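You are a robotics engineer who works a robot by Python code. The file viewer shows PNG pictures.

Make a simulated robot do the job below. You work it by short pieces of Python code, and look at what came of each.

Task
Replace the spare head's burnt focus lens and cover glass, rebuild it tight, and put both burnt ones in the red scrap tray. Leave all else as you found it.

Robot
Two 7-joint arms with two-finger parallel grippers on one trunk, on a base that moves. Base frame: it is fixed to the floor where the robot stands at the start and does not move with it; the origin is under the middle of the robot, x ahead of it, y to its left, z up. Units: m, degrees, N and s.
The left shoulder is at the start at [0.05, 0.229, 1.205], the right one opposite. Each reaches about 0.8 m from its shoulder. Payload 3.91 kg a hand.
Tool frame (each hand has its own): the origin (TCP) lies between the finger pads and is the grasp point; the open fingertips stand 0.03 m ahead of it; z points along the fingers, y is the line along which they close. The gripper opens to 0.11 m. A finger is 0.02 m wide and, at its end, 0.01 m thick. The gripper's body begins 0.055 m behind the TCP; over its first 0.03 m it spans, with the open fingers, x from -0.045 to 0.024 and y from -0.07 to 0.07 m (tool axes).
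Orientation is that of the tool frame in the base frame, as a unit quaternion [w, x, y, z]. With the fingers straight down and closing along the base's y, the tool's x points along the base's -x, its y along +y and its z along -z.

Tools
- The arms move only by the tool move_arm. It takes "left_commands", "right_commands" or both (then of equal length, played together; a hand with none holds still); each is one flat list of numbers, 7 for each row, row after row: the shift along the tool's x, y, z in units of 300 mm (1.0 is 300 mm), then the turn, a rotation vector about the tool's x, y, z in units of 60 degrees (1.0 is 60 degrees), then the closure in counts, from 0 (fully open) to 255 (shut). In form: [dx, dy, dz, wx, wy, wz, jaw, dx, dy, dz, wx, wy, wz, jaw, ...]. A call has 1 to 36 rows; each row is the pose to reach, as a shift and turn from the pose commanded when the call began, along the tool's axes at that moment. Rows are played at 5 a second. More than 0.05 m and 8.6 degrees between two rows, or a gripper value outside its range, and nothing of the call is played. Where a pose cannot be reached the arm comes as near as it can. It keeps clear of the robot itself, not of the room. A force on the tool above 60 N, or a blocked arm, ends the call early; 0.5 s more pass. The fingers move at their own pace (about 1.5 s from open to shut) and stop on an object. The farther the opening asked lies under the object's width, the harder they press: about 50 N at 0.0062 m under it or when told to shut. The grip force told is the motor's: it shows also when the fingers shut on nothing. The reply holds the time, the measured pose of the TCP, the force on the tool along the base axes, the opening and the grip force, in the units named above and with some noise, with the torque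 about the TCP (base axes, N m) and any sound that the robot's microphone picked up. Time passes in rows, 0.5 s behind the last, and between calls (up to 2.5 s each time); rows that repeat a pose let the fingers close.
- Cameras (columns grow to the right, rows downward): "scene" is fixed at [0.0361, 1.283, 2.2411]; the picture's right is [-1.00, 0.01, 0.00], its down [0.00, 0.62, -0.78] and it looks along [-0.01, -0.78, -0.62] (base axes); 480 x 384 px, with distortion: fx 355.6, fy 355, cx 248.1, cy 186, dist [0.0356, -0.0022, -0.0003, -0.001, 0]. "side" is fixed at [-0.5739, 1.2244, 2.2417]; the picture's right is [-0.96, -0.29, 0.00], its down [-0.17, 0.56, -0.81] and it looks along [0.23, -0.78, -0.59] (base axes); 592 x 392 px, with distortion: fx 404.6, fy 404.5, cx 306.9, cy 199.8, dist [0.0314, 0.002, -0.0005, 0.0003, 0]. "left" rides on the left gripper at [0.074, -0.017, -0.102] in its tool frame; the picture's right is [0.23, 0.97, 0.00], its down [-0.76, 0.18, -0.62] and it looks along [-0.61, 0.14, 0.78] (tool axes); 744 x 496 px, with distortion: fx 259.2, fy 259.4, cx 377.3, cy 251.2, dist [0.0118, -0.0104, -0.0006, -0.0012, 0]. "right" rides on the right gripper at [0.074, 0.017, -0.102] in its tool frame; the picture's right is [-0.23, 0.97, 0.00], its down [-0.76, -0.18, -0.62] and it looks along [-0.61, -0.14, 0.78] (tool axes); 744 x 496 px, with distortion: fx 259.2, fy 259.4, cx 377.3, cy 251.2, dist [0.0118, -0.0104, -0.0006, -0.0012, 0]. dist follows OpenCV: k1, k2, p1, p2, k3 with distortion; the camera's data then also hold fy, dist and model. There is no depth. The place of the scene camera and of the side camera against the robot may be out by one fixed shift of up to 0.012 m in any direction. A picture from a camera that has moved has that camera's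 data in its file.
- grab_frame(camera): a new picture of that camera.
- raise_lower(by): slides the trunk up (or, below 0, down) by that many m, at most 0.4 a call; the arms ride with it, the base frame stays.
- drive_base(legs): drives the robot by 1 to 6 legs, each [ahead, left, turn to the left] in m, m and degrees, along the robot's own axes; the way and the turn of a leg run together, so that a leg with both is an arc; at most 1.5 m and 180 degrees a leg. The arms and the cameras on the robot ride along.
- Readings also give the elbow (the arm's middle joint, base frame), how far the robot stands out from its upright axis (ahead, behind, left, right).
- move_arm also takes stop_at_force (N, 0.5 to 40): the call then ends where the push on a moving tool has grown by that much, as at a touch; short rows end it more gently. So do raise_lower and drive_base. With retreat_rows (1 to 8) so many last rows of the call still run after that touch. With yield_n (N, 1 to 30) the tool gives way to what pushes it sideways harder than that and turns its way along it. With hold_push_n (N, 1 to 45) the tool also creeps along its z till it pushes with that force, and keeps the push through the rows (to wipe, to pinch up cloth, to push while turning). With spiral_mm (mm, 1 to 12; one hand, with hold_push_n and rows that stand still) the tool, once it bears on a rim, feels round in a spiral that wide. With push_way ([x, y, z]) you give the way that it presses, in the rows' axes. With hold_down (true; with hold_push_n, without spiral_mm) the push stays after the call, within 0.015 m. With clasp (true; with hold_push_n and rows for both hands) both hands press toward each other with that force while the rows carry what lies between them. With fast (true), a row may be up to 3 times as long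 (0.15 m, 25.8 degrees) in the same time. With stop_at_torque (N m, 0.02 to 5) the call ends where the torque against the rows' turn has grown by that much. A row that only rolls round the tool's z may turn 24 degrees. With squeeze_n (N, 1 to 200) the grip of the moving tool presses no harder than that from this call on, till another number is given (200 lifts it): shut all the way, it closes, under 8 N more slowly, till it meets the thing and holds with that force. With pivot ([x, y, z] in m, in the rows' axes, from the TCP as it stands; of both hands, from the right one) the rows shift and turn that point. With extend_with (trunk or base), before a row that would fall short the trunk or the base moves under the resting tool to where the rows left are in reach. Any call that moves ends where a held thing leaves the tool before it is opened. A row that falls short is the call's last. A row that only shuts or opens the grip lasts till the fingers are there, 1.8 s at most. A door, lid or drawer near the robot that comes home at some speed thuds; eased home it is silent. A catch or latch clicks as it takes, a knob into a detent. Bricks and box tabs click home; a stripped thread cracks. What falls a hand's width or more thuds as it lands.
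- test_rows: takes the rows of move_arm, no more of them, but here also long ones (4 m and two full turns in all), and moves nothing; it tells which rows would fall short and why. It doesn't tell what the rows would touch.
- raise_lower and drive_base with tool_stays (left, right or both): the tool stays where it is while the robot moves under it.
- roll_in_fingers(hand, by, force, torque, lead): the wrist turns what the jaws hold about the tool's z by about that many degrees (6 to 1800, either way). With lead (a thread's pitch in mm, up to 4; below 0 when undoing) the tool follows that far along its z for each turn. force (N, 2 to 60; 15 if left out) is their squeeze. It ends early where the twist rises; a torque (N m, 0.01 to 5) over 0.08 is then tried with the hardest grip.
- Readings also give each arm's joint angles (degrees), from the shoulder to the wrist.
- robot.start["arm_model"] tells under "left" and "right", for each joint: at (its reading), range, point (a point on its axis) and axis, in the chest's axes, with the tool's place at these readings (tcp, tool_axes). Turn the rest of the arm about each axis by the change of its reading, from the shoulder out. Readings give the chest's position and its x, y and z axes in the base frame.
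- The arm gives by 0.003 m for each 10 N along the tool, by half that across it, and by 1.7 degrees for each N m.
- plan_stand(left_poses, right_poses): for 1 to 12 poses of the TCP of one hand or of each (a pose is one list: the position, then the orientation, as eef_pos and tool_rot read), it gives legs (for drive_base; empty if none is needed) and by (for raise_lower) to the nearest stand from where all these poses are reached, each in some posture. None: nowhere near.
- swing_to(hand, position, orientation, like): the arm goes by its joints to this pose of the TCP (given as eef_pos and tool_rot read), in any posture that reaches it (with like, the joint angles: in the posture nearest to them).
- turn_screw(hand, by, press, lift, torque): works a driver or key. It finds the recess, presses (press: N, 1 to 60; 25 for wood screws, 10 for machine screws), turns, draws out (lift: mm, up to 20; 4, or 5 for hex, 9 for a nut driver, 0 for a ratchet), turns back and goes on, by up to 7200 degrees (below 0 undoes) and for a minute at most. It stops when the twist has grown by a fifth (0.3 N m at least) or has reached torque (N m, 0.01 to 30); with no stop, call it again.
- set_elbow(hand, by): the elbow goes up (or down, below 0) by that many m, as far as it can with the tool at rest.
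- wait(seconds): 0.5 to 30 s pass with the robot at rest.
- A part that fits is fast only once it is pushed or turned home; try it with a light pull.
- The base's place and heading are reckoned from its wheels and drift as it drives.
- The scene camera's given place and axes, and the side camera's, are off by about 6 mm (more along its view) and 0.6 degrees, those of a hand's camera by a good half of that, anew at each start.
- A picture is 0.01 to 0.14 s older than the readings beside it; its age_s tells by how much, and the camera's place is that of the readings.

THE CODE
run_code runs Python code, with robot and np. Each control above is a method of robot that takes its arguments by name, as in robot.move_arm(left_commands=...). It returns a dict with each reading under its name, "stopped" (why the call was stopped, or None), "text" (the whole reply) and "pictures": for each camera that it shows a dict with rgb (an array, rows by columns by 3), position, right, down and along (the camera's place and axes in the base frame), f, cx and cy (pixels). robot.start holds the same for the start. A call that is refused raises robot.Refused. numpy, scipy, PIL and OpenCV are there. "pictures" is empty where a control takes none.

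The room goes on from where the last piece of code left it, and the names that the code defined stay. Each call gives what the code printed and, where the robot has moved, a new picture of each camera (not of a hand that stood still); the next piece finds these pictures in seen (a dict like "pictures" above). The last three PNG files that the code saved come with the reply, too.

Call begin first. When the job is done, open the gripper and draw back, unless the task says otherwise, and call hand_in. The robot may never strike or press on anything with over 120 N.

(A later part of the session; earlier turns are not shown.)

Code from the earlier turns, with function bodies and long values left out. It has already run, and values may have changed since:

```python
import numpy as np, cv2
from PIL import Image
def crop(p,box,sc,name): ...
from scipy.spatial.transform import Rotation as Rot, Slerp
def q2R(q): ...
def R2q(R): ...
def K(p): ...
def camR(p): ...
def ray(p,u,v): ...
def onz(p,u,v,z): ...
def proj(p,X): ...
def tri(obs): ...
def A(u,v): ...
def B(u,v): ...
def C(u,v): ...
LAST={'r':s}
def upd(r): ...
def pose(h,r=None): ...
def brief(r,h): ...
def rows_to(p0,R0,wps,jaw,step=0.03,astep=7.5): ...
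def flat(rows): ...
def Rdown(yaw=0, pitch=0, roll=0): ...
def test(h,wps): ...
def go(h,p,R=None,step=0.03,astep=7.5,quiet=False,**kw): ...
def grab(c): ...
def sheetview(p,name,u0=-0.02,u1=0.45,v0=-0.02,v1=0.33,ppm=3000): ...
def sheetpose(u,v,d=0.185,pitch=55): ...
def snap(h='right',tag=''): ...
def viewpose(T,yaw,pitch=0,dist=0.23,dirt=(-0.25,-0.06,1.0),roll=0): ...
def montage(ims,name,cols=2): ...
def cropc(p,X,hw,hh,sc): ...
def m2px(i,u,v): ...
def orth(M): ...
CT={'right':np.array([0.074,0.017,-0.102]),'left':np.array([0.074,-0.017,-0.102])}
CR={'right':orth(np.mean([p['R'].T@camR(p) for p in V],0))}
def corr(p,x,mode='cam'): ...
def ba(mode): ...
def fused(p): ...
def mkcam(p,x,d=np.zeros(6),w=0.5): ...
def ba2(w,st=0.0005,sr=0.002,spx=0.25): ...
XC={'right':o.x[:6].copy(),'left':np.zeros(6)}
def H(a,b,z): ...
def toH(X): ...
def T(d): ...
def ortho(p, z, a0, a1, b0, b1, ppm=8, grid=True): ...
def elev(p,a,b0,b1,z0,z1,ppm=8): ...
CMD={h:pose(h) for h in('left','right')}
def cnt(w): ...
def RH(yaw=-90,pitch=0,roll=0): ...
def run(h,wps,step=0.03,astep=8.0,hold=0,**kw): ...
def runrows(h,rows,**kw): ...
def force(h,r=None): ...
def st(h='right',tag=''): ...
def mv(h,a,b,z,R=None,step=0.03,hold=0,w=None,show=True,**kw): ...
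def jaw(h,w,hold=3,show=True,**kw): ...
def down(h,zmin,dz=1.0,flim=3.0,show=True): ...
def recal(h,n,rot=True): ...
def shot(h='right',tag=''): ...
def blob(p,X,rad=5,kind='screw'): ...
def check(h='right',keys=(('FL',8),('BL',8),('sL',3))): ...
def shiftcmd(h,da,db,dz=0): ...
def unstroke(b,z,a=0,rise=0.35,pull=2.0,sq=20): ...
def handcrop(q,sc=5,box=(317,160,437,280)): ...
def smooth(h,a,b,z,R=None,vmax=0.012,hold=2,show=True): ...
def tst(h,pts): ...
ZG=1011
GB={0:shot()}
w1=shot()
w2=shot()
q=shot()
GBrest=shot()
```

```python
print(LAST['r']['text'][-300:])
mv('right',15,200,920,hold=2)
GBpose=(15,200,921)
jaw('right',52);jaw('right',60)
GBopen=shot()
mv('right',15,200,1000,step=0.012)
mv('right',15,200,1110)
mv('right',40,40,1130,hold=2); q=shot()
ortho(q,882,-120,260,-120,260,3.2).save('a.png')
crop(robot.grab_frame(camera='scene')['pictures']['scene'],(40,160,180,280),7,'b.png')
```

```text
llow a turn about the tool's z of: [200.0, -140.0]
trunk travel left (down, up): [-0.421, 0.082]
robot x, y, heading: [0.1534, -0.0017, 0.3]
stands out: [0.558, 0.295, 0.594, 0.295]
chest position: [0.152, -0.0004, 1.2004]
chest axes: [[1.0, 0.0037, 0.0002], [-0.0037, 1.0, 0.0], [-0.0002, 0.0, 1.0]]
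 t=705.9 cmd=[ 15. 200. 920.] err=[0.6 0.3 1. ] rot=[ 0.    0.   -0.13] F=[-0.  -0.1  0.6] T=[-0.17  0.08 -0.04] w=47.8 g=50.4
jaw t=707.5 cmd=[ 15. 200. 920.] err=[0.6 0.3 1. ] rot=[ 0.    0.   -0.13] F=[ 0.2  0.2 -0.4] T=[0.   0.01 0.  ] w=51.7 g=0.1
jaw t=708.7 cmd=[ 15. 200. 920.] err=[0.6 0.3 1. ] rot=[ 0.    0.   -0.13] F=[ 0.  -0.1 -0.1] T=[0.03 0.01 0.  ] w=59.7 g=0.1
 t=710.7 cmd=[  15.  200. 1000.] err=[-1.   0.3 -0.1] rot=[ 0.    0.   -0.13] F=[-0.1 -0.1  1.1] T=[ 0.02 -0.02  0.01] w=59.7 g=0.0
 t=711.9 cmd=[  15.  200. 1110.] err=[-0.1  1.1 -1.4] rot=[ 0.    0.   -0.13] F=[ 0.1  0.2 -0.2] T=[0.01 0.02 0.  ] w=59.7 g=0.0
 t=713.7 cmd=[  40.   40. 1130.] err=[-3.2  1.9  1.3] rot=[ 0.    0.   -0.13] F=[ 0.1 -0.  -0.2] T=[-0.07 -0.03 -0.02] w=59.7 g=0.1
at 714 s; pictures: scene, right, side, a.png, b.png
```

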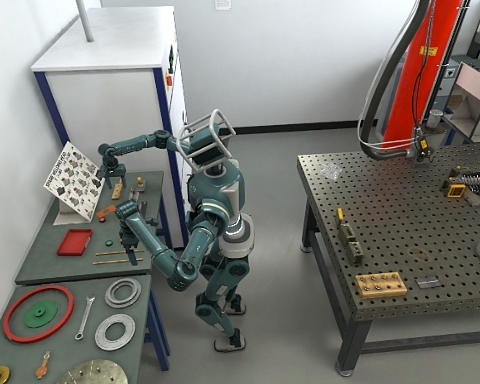

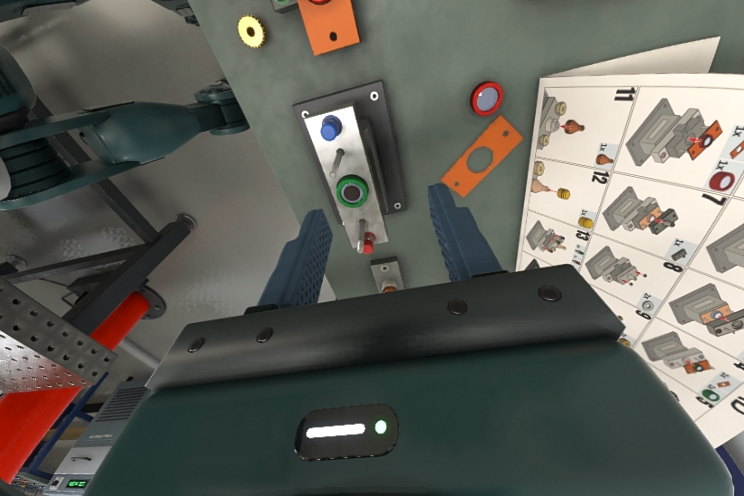

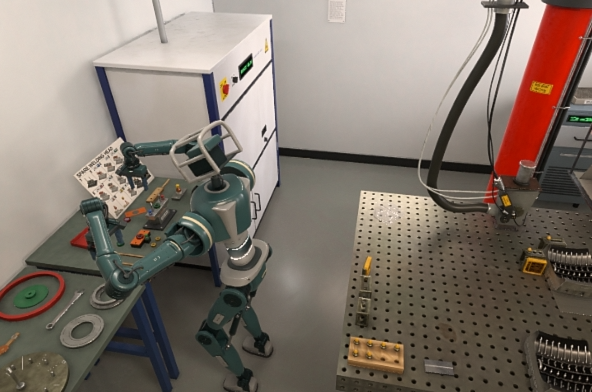

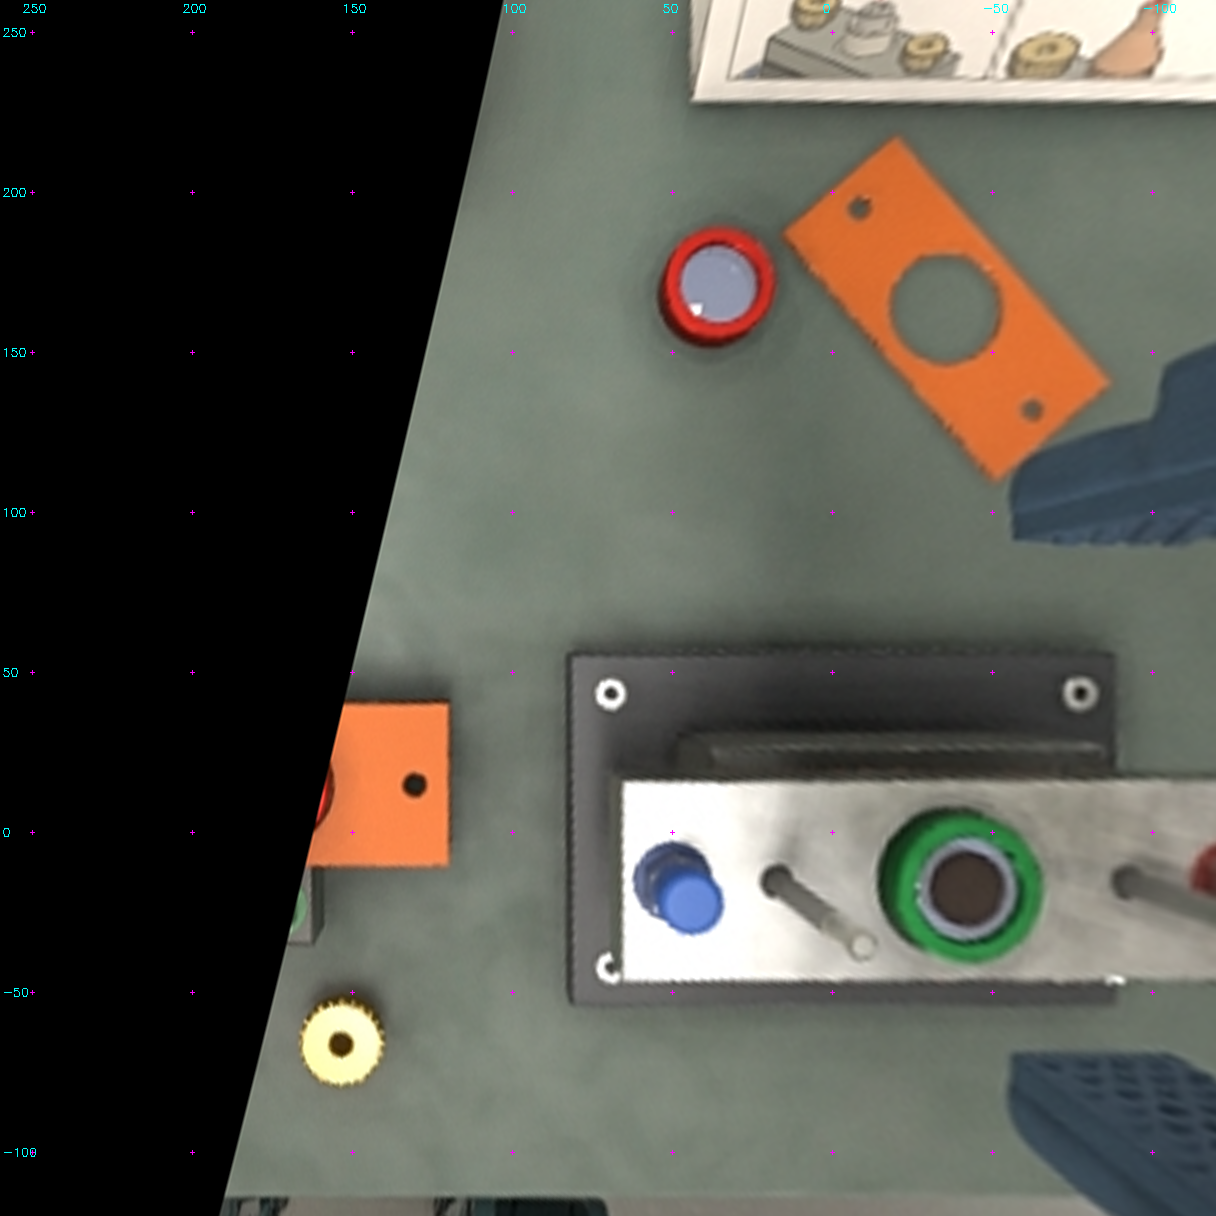

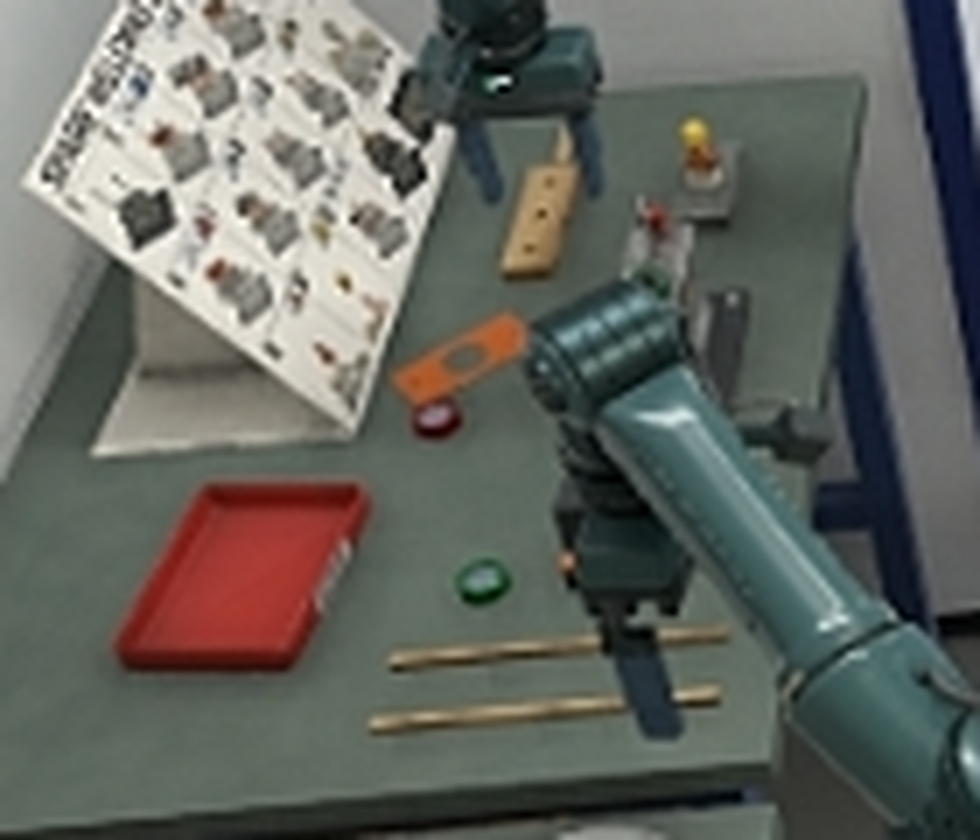

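```python
def P7(a,b,z,yaw): return [float(x) for x in H(a,b,z)]+R2q(RH(yaw))
poses=[P7(163,-35,908,-139.4),P7(168,37,910,-90),P7(168,37,910,-135),P7(99,214,910,-90),P7(0,-203,913,-90),P7(-65,200,912,-90),P7(0,0,1000,-90),P7(100,140,910,-90)]
print(robot.plan_stand(right_poses=poses))
print(robot.plan_stand(left_poses=[P7(270,200,920,0),P7(100,140,910,0)]))
tst('right',[(163,-35,1000,-139),(163,-35,908,-139)])
tst('right',[(168,37,1000,-90),(168,37,908,-90)])
tst('right',[(99,214,1000,-90),(99,214,908,-90)])
g=robot.grab_frame(camera='scene')['pictures']['scene'];g2=robot.grab_frame(camera='side')['pictures']['side']
crop(g,(120,200,300,370),5,'a.png');crop(g2,(130,230,330,392),5,'b.png')
```

```text
{'stopped': None, 'text': 'legs: [[0.075, 0.075, 0.0], [0.0, 0.0, 15.0]]\nby: -0.1', 'legs': [[0.075, 0.075, 0.0], [0.0, 0.0, 15.0]], 'by': -0.1, 'pictures': {}}
{'stopped': None, 'text': 'legs: [[0.225, -0.15, 0.0]]\nby: 0.0', 'legs': [[0.225, -0.15, 0.0]], 'by': 0.0, 'pictures': {}}
(163, -35, 908, -139) right hand would fall short: row 4, 5, 6 (row 4: the arm is stretched; short by 0.016 m and 4.0 degrees; no clear posture reaches the last pose from here; it does with the base 0.1 m ahead and 0.0 to the left; it does with the tool turned by [1.0, -30.0, 0.0] degrees about the base axes; with extend_with the robot looks for a place from which the rows are in reach)
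(168, 37, 908, -90) right hand would fall short: row 4, 5, 6 (row 4: the arm is stretched; short by 0.023 m and 0.0 degrees; no clear posture reaches the last pose from here; it does with the base 0.1 m ahead and 0.0 to the left; it does with the tool turned by [3.0, -30.0, 0.0] degrees about the base axes; with extend_with the robot looks for a place from which the rows are in reach)
(99, 214, 908, -90) every row is in reach
at 714 s; pictures: scene, side, a.png, b.png
```

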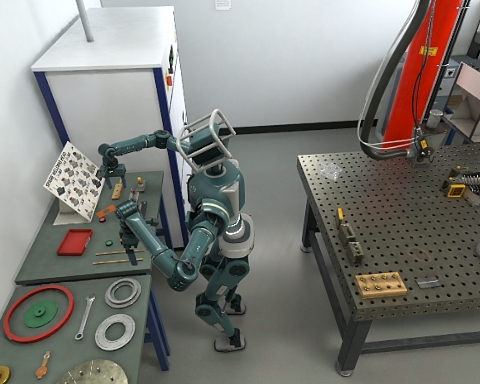

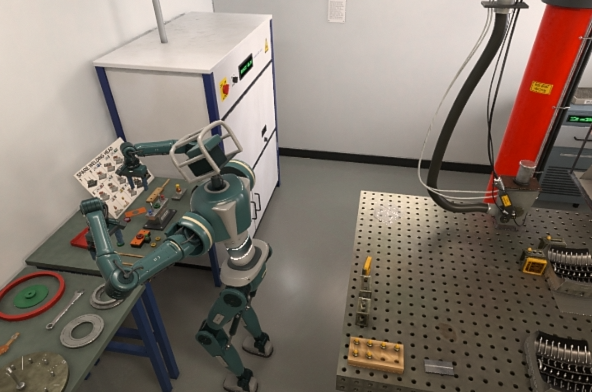

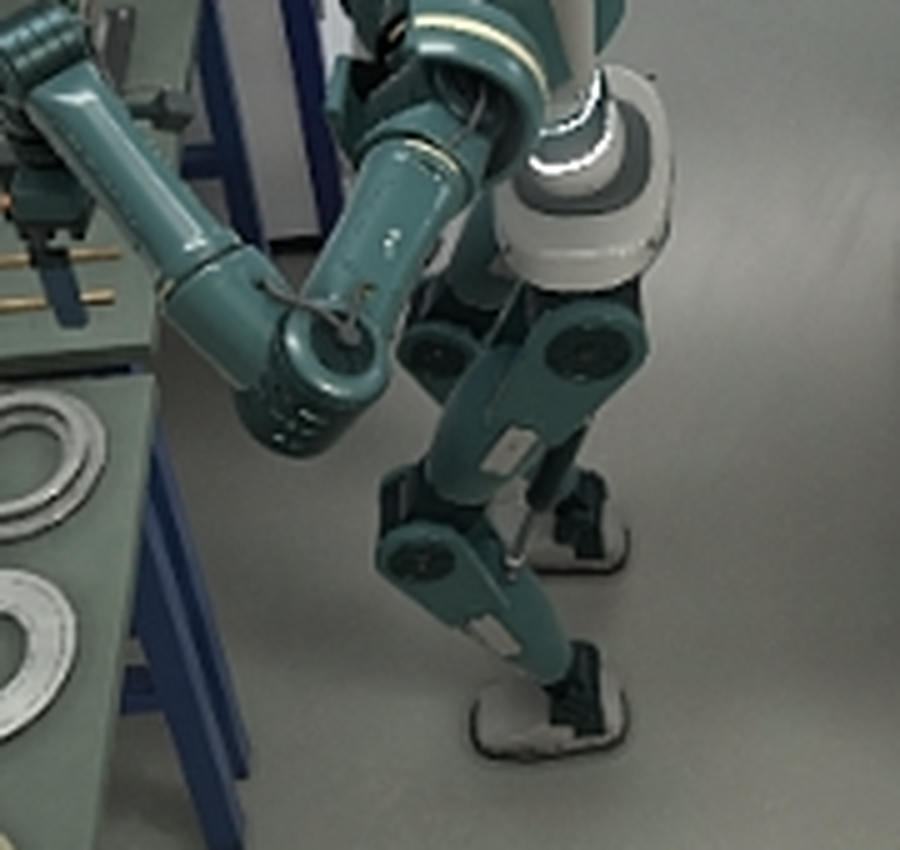

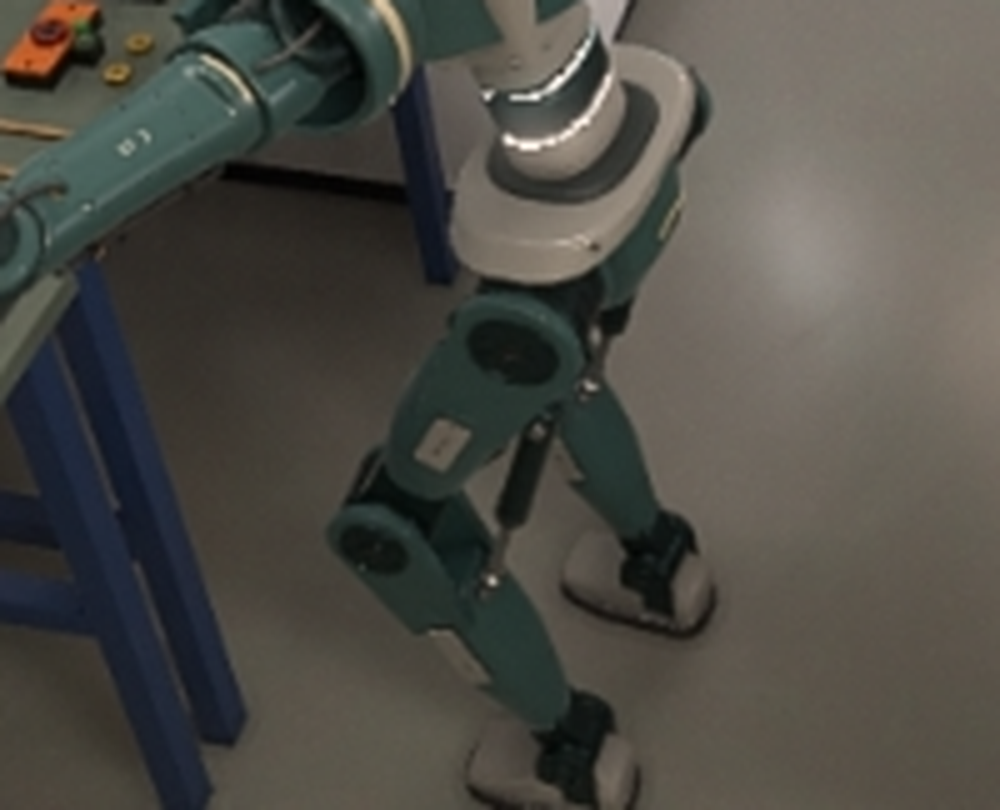

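```python
print('knee',tri([(g,120+376/5,200+545/5),(g2,130+328/5,230+530/5)]))
mv('right',-60,-20,1130)
run('left',[([0.44,0.38,1.2],Rdown(0))])
r=upd(robot.drive_base(legs=[[0.09,0.02,0]]));print(r['text'])
CMD={h:pose(h) for h in('left','right')}
mv('right',0,-20,1090,RH(-90),hold=2); q=shot()
ortho(q,895.2,-60,60,-90,90,7).save('a.png')
```

```text
knee (array([0.314 , 0.1833, 0.511 ]), [10.5, 10.5])
 t=714.9 cmd=[ -60.  -20. 1130.] err=[-2.5 -0.2  0.1] rot=[-0.09 -0.24 -0.13] F=[ 0.1 -0.3  0.2] T=[0.   0.02 0.01] w=59.7 g=0.0
t: 717.2
left_eef_pos: [0.5303, 0.3973, 1.1999]
left_tool_rot: [0.0, -0.003, 1.0, 0.0]
left_ft_force: [0.7, 0.3, 0.0]
left_ft_torque: [0.01, 0.02, 0.0]
left_gripper_width: 0.11
left_finger_force: 0.1
left_joint angles: [169.0, 82.1, -133.7, 120.4, -63.4, 115.1, -139.6]
left_elbow: [0.312, 0.5579, 1.2549]
right_eef_pos: [0.6899, -0.1753, 1.1294]
right_tool_rot: [0.0, 0.668, 0.744, -0.001]
right_ft_force: [0.6, 0.0, 0.3]
right_ft_torque: [0.01, 0.01, 0.03]
right_gripper_width: 0.0597
right_finger_force: 0.1
right_joint angles: [100.7, 45.5, -82.1, 102.2, -79.2, 103.5, -37.3]
right_elbow: [0.5221, -0.4126, 1.2473]
trunk travel left (down, up): [-0.421, 0.082]
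robot x, y, heading: [0.242, 0.0227, 0.6]
stands out: [0.504, 0.295, 0.599, 0.501]
chest position: [0.2421, 0.0194, 1.2011]
chest axes: [[1.0, 0.0068, -0.0007], [-0.0068, 1.0, 0.0], [0.0007, 0.0, 1.0]]
 t=718.0 cmd=[  -0.  -20. 1090.] err=[-1.  -0.7 -1.3] rot=[0.09 0.08 0.03] F=[-0.3  0.1 -0.6] T=[ 0.03 -0.02 -0.01] w=59.7 g=0.1
at 718 s; pictures: scene, right, left, side, a.png
```

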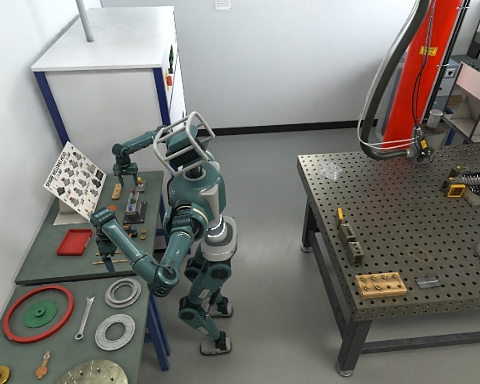

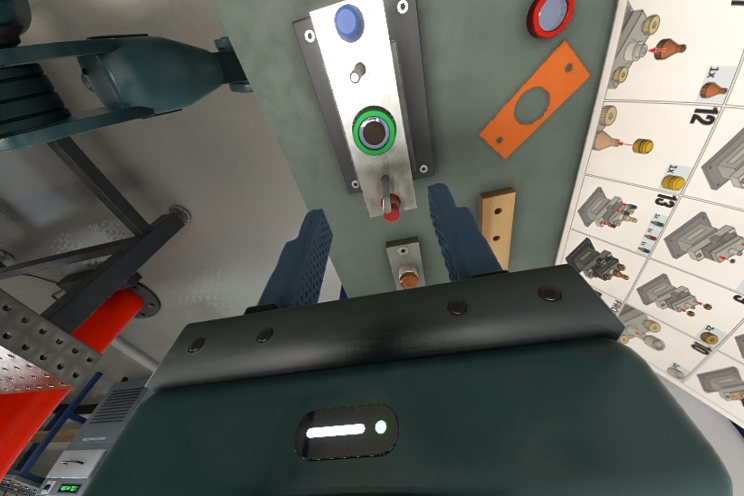

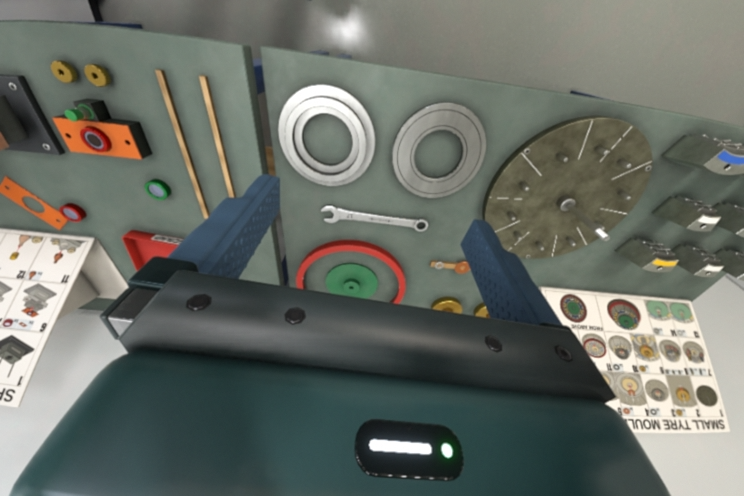

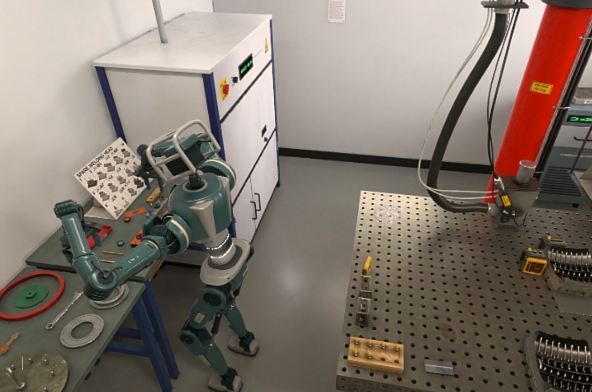

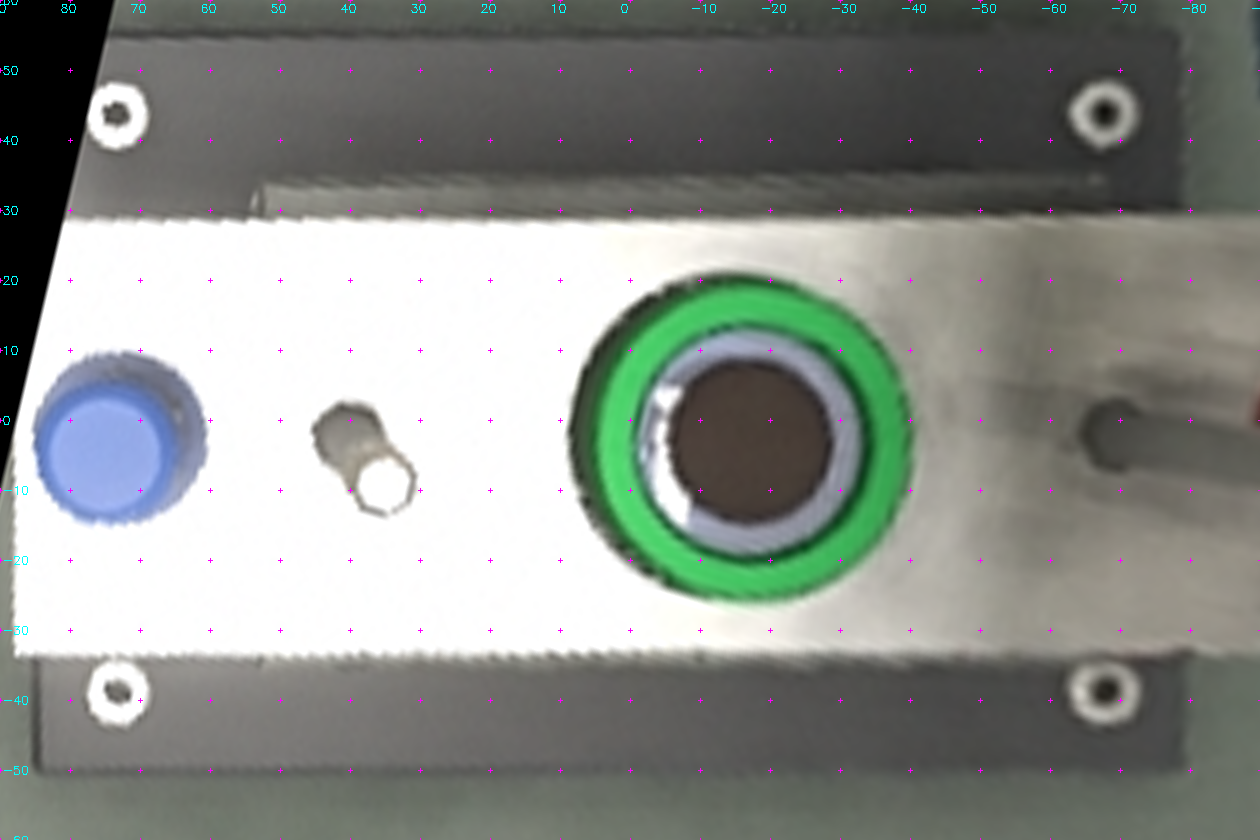

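```python
shiftcmd('right',-2.3,-2.5,-0.5)
mv('right',0,0,1060,w=44,step=0.012,hold=2); q=check(keys=(('BL',8),('BR',4),('FL',8)))
mv('right',0,0,1015,step=0.008,hold=2); q1=check(keys=(('BL',9),('BR',4),('FL',9)))
montage([ortho(q,976,-35,35,-50,60,8),ortho(q1,976,-35,35,-50,60,8)],'a.png',2)
```

```text
t=719.3 cmd=[   0.    0. 1060.] err=[1.3 2.3 0.4] rot=[0.09 0.08 0.03] F=[ 0.   0.4 -0. ] T=[-0.01 -0.06 -0.01] w=43.9 g=0.0
z [   0.    0. 1060.] tcp [1.3 2.3 0.4] cam [2.2 0.6 0.4] rot [-0.1   0.01 -0.02] vis [[-0.1, 0.7], [-9.4, -2.4], [-5.2, 0.5]] [0.2419, 0.0195, 1.2011]
 t=721.0 cmd=[   0.    0. 1015.] err=[1.4 2.5 1.4] rot=[0.09 0.08 0.03] F=[ 0.1  0.  -0.2] T=[-0.05  0.04 -0.01] w=43.9 g=0.1
z [   0.    0. 1015.] tcp [1.4 2.5 1.4] cam [2.  1.1 0.5] rot [-0.06  0.03  0.05] vis [[0.6, 1.0], [-0.9, -4.4], [-4.4, 0.1]] [0.2419, 0.0195, 1.2011]
at 721 s; pictures: scene, right, side, a.png
```

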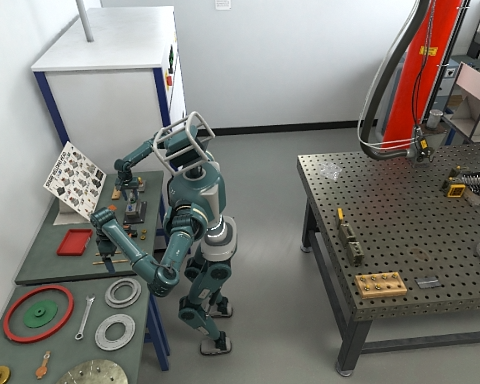

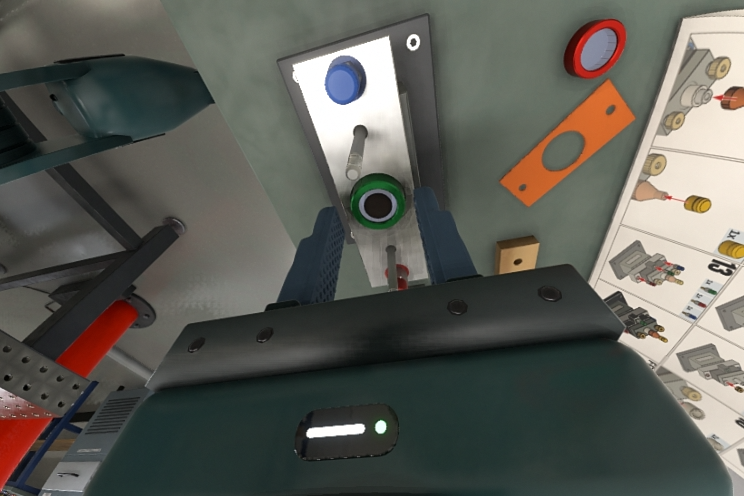

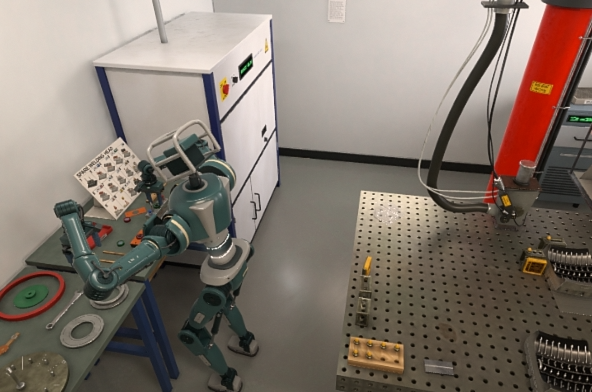

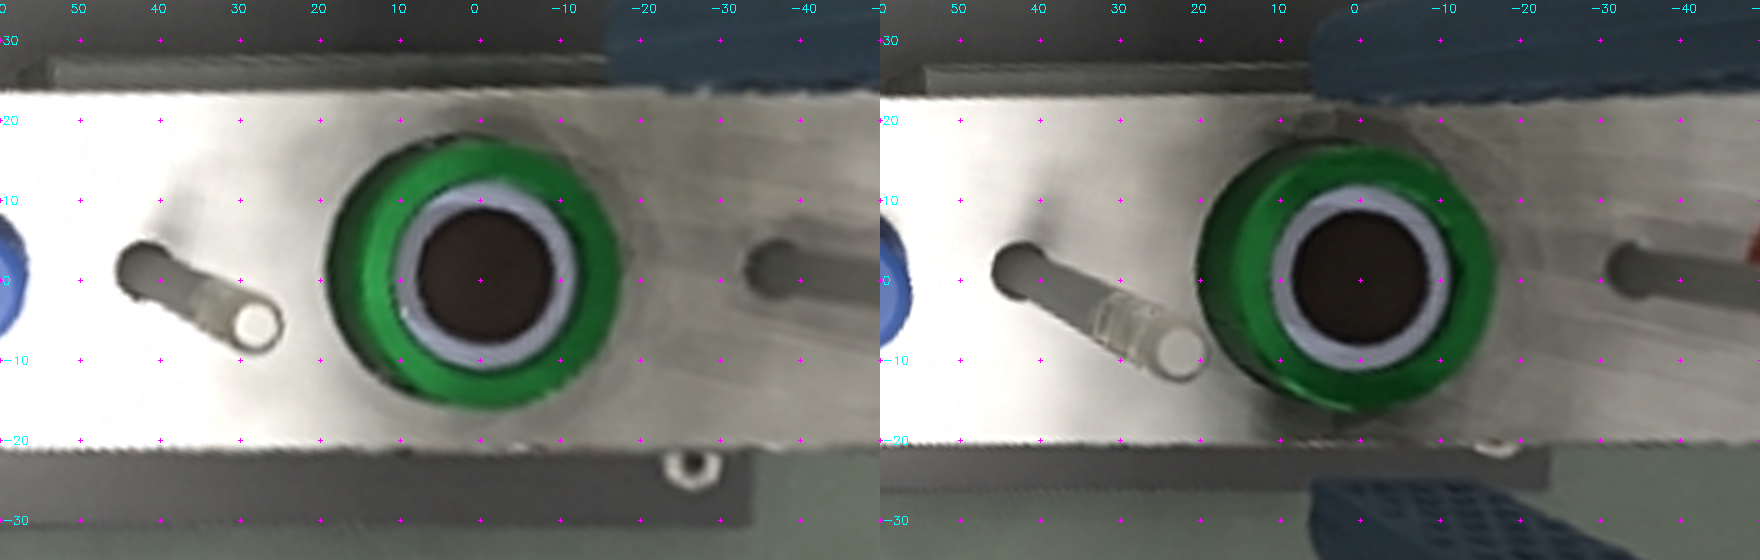

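```python
mv('right',0.4,-0.7,1004,step=0.005,hold=3)
assert down('right',995,dz=1,flim=1.5,show=False); st()
zt=toH(CMD['right'][0])[2]; print(zt)
ZL=zt+2.5
mv('right',0.4,-0.7,ZL,hold=2)
jaw('right',0,hold=6,squeeze_n=15)
LG={0:shot()}
for dz in (2,4,6,8,10,13,18):
    mv('right',0.4,-0.7,ZL+dz,hold=3); LG[dz]=shot()
    if force('right')[2]<-6: break
montage([handcrop(LG[k],5,(315,110,440,280)) for k in (0,8,dz)],'a.png',3)
```

```text
t=722.3 cmd=[   0.4   -0.7 1004. ] err=[2.4 3.5 1.7] rot=[0.09 0.08 0.03] F=[-0.1 -0.1 -0.2] T=[0.01 0.03 0.02] w=43.9 g=0.2
 t=730.4 cmd=[  0.4  -0.7 995. ] err=[2.  1.9 2.7] rot=[0.09 0.08 0.03] F=[ 0.2 -0.6  2.4] T=[-0.02  0.04  0.  ] w=44.0 g=0.0
995.0
 t=731.1 cmd=[  0.4  -0.7 997.5] err=[2.8 3.  0.6] rot=[0.09 0.08 0.03] F=[ 0.6 -0.   0.2] T=[0.   0.01 0.03] w=44.2 g=0.1
jaw t=733.5 cmd=[  0.4  -0.7 997.5] err=[2.8 3.  0.8] rot=[0.09 0.08 0.03] F=[ 0.   0.  -0.2] T=[ 0.02 -0.    0.02] w=32.8 g=12.7
 t=734.4 cmd=[  0.4  -0.7 999.5] err=[2.2 3.1 0.7] rot=[0.09 0.08 0.03] F=[-0.4  0.  -0.4] T=[ 0.01 -0.   -0.01] w=32.8 g=12.9
 t=735.3 cmd=[   0.4   -0.7 1001.5] err=[2.9 3.8 1.6] rot=[0.09 0.08 0.03] F=[ 0.1 -0.1 -0.8] T=[ 0.01 -0.    0.02] w=32.8 g=12.5
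 t=736.2 cmd=[   0.4   -0.7 1003.5] err=[2.5 2.5 0.4] rot=[0.09 0.08 0.03] F=[-0.1  0.  -0.6] T=[-0.   -0.02 -0.01] w=32.8 g=12.7
 t=737.1 cmd=[   0.4   -0.7 1005.5] err=[2.9 3.  0.5] rot=[0.09 0.08 0.03] F=[-0.2  0.  -0.2] T=[ 0.02 -0.    0.03] w=32.8 g=12.4
 t=738.0 cmd=[   0.4   -0.7 1007.5] err=[1.4 3.7 1.9] rot=[0.09 0.08 0.03] F=[-0.2 -0.  -0.3] T=[ 0.01 -0.02  0.  ] w=32.8 g=12.1
 t=738.9 cmd=[   0.4   -0.7 1010.5] err=[3.5 4.2 1. ] rot=[0.09 0.08 0.03] F=[ 0.3  0.1 -0.2] T=[-0.01  0.02 -0.04] w=32.8 g=12.4
 t=739.8 cmd=[   0.4   -0.7 1015.5] err=[2.2 2.4 1.2] rot=[0.09 0.08 0.03] F=[ 0.4 -0.3 -0.3] T=[0.01 0.02 0.05] w=32.8 g=13.0
at 740 s; pictures: scene, right, side, a.png
```

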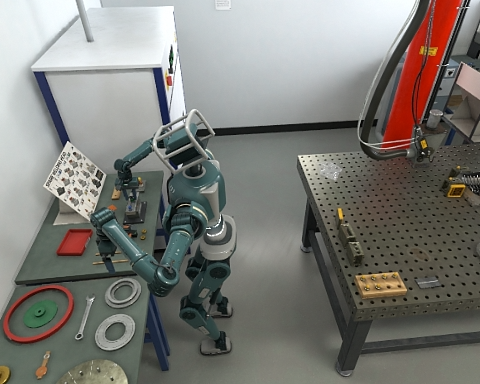

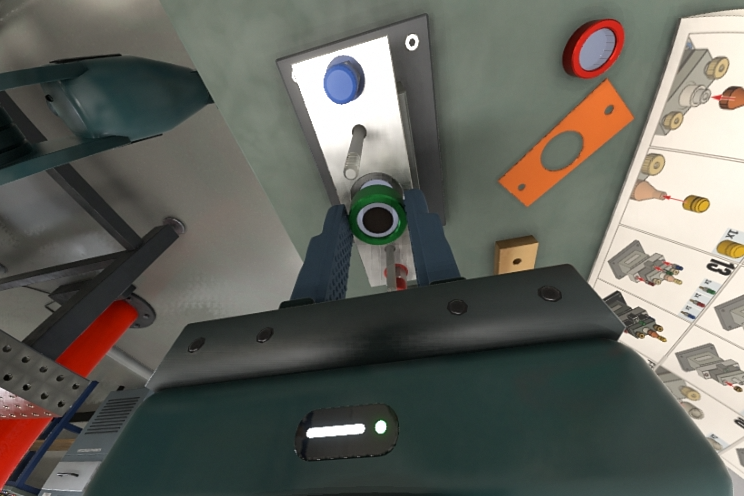

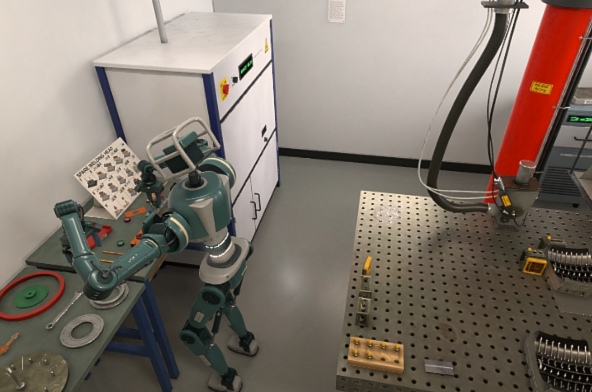

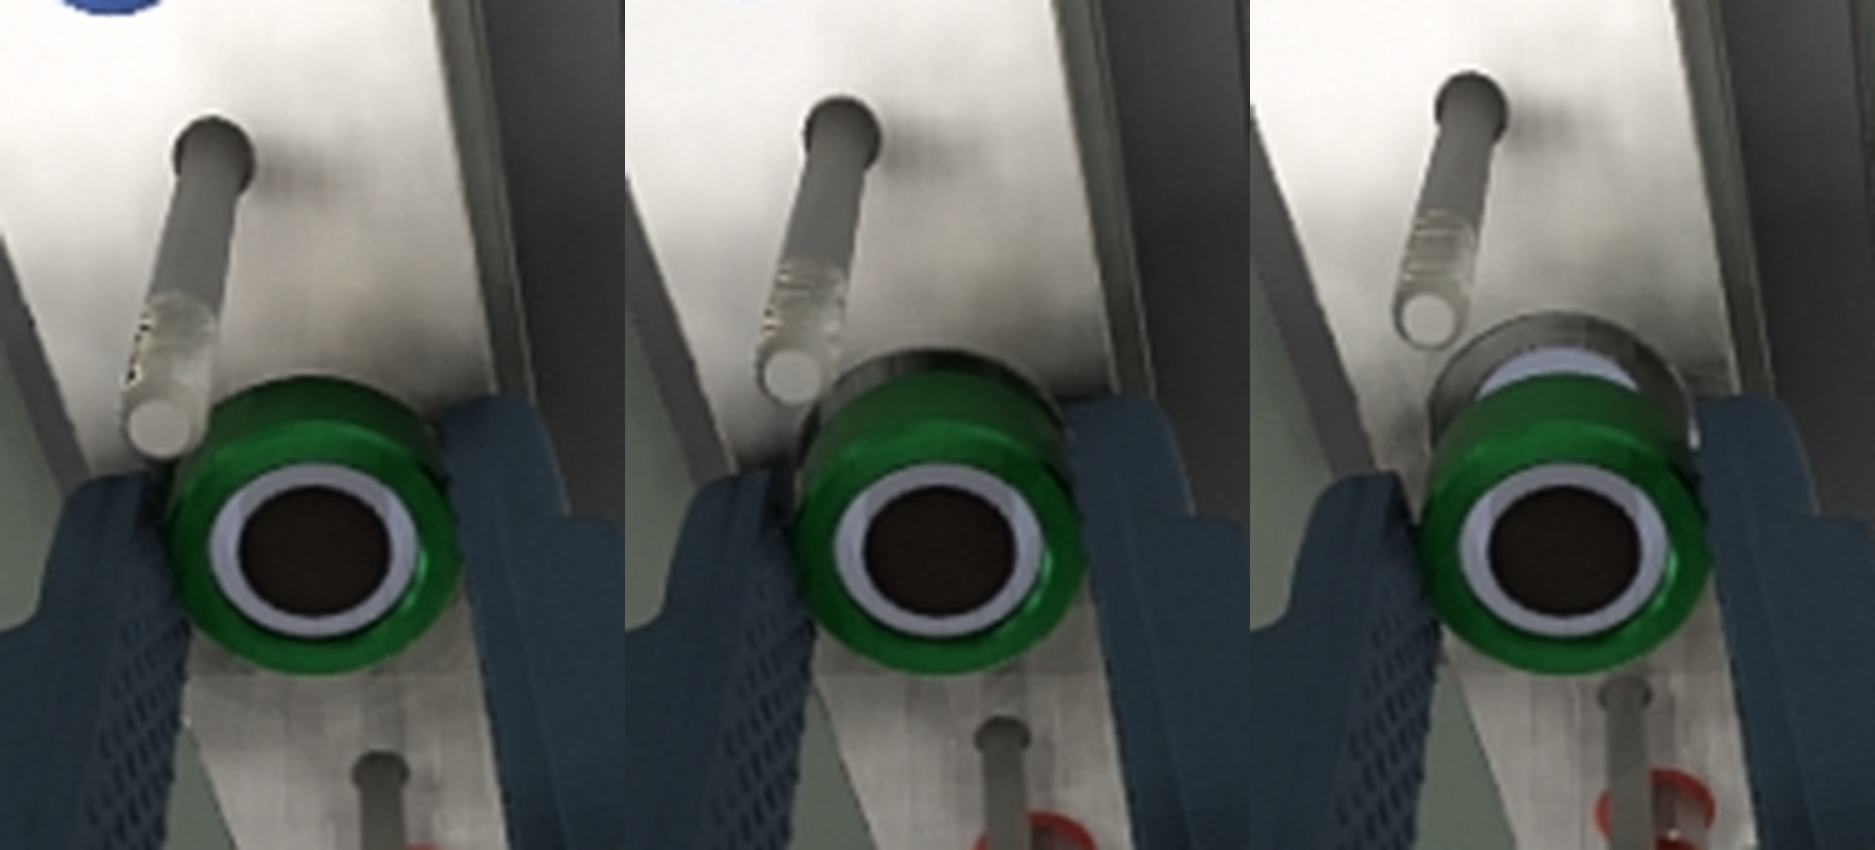

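```python
mv('right',0.4,-0.7,1080,step=0.012)
mv('right',0,-45,1080,hold=2); q=shot(); ortho(q,968.5,-35,35,-60,60,10).save('a.png')
smooth('right',105,140,1080,vmax=0.025)
smooth('right',105,140,924,vmax=0.02)
assert down('right',908,dz=1,flim=1.2,show=False); st()
zb=toH(CMD['right'][0])[2]; print(zb)
mv('right',105,140,zb+0.6,hold=1)
jaw('right',44)
mv('right',105,140,965,step=0.012)
mv('right',99,214,965,hold=2); q=shot(); ortho(q,892,70,130,110,250,8).save('b.png')
```

```text
t=741.5 cmd=[   0.4   -0.7 1080. ] err=[3.1 2.9 1.1] rot=[0.09 0.08 0.03] F=[-0.8  1.  -0.8] T=[ 0.02  0.01 -0.04] w=32.8 g=12.7
 t=742.4 cmd=[   0.  -45. 1080.] err=[0.5 3.1 0.2] rot=[ 0.   -0.    0.03] F=[-0.4 -0.5 -0.9] T=[0.   0.03 0.01] w=32.8 g=13.0
 t=745.6 cmd=[ 105.  140. 1080.] err=[3.  2.  2.4] rot=[ 0.   -0.    0.03] F=[ 0.4 -0.2 -0.5] T=[ 0.03 -0.    0.  ] w=32.8 g=12.7
 t=748.7 cmd=[105. 140. 924.] err=[3.2 3.3 2. ] rot=[ 0.   -0.    0.03] F=[ 0.1  0.1 -0.4] T=[-0.   -0.01 -0.01] w=32.8 g=13.0
 t=759.5 cmd=[105. 140. 912.] err=[3.8 3.9 2.3] rot=[ 0.   -0.    0.03] F=[-0.6 -0.4  2.2] T=[-0.06 -0.    0.03] w=32.8 g=12.9
912.0
 t=760.0 cmd=[105.  140.  912.6] err=[3.9 3.9 1.7] rot=[ 0.   -0.    0.03] F=[-0.5  0.3  2.4] T=[ 0.01 -0.   -0.03] w=32.8 g=13.3
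jaw t=761.2 cmd=[105.  140.  912.6] err=[3.2 2.8 0.4] rot=[ 0.   -0.    0.03] F=[ 0.1 -0.1  0.6] T=[ 0.    0.01 -0.03] w=43.8 g=0.0
 t=762.6 cmd=[105. 140. 965.] err=[3.2 3.4 2.3] rot=[ 0.   -0.    0.03] F=[-0.6 -0.3  0.1] T=[-0.01  0.01  0.01] w=43.8 g=0.1
 t=763.8 cmd=[ 99. 214. 965.] err=[2.3 1.8 2.1] rot=[-0.08  0.09 -0.05] F=[-0.3  0.4  0. ] T=[-0.01  0.    0.  ] w=43.8 g=0.0
at 764 s; pictures: scene, right, side, a.png, b.png
```

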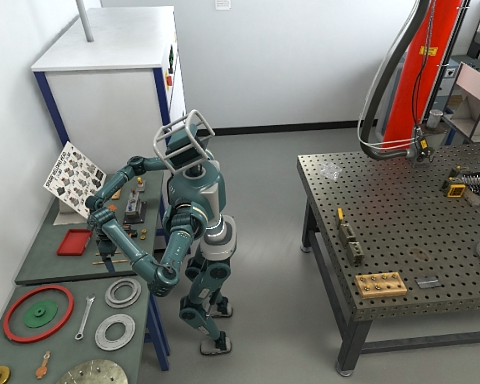

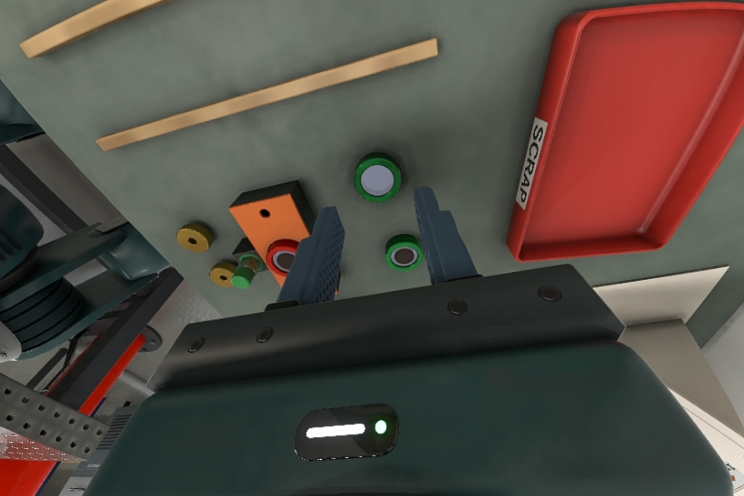

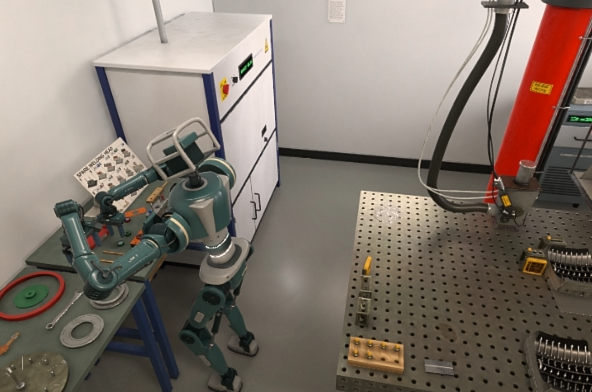

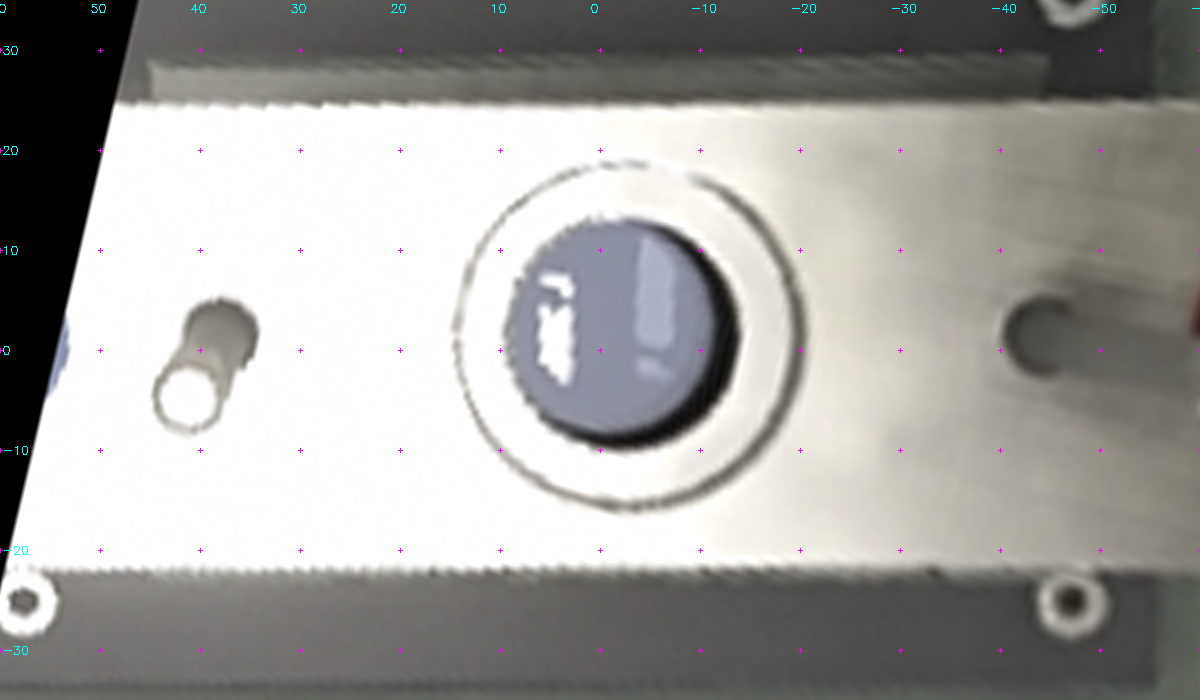

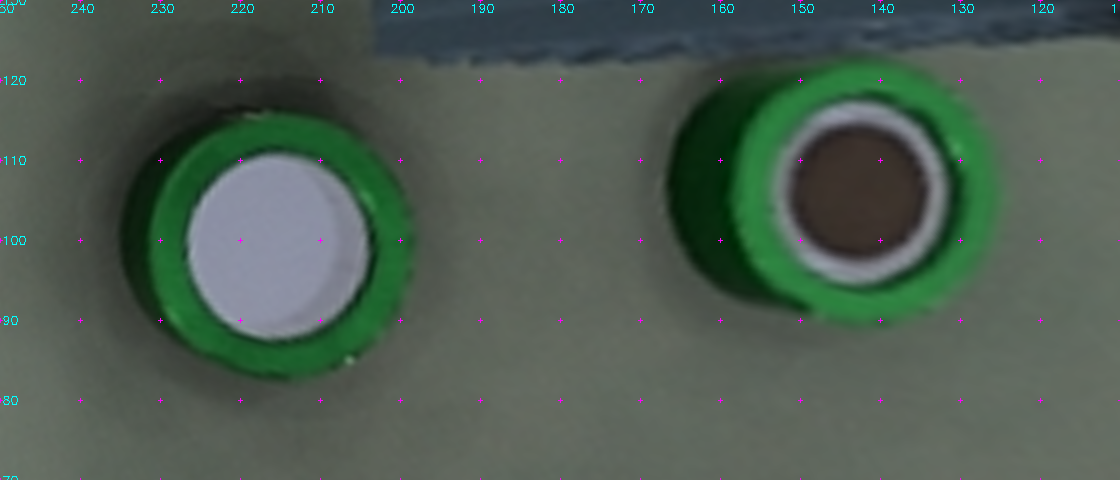

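```python
mv('right',99.5,214.6,925,step=0.008,hold=2)
mv('right',99.5,214.6,913,step=0.004,hold=2); q0=shot()
jaw('right',0,hold=6,squeeze_n=15)
mv('right',99.5,214.6,935,step=0.006,hold=2); NG=shot()
def hand_ortho(q,zt,x0=-25,x1=25,y0=-25,y1=25,ppm=12,grid=True):
    h=q['h'];x=XC[h];c=dict(q);c['position']=CT[h]+CR[h]@x[:3];Rn=CR[h]@Rot.from_rotvec(x[3:6]).as_matrix();c['right'],c['down'],c['along']=Rn.T
    # same look as ortho at yaw -90: picture left = +tool x, up = +tool y
    Xx,Yy=np.meshgrid(np.arange(x1,x0,-1/ppm),np.arange(y1,y0,-1/ppm))
    uv=proj(c,np.stack([Xx,Yy,np.full_like(Xx,zt)],-1).reshape(-1,3)/1000).reshape(Xx.shape+(2,)).astype(np.float32)
    im=cv2.remap(q['rgb'],uv[...,0],uv[...,1],cv2.INTER_CUBIC)
    if grid:
        for xx in range(int(np.ceil(x0/10))*10,int(x1)+1,10):
            for yy in range(int(np.ceil(y0/10))*10,int(y1)+1,10): cv2.drawMarker(im,(int(round((x1-xx)*ppm)),int(round((y1-yy)*ppm))),(255,0,255),cv2.MARKER_CROSS,7 if xx or yy else 21,1)
    return Image.fromarray(im)
montage([hand_ortho(q,22.5) for q in (LG[18],NG)],'a.png',2)
```

```text
t=765.5 cmd=[ 99.5 214.6 925. ] err=[3.  2.3 0.6] rot=[-0.16  0.01  0.19] F=[ 0.3 -0.2 -0.1] T=[-0.   -0.04  0.01] w=43.8 g=0.0
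 t=766.8 cmd=[ 99.5 214.6 913. ] err=[2.2 2.8 1.9] rot=[ 0.09  0.08 -0.05] F=[-0.1 -0.1 -0. ] T=[ 0.01 -0.    0.  ] w=43.8 g=0.0
jaw t=769.4 cmd=[ 99.5 214.6 913. ] err=[2.4 3.1 2.1] rot=[ 0.09  0.08 -0.05] F=[-0.1 -0.2  0.2] T=[ 0.01 -0.   -0.02] w=33.2 g=12.9
 t=770.7 cmd=[ 99.5 214.6 935. ] err=[2.4 3.6 1.5] rot=[ 0.09  0.08 -0.05] F=[ 0.  -0.3 -0.4] T=[ 0.01 -0.01 -0.03] w=33.2 g=12.8
at 771 s; pictures: scene, right, side, a.png
```

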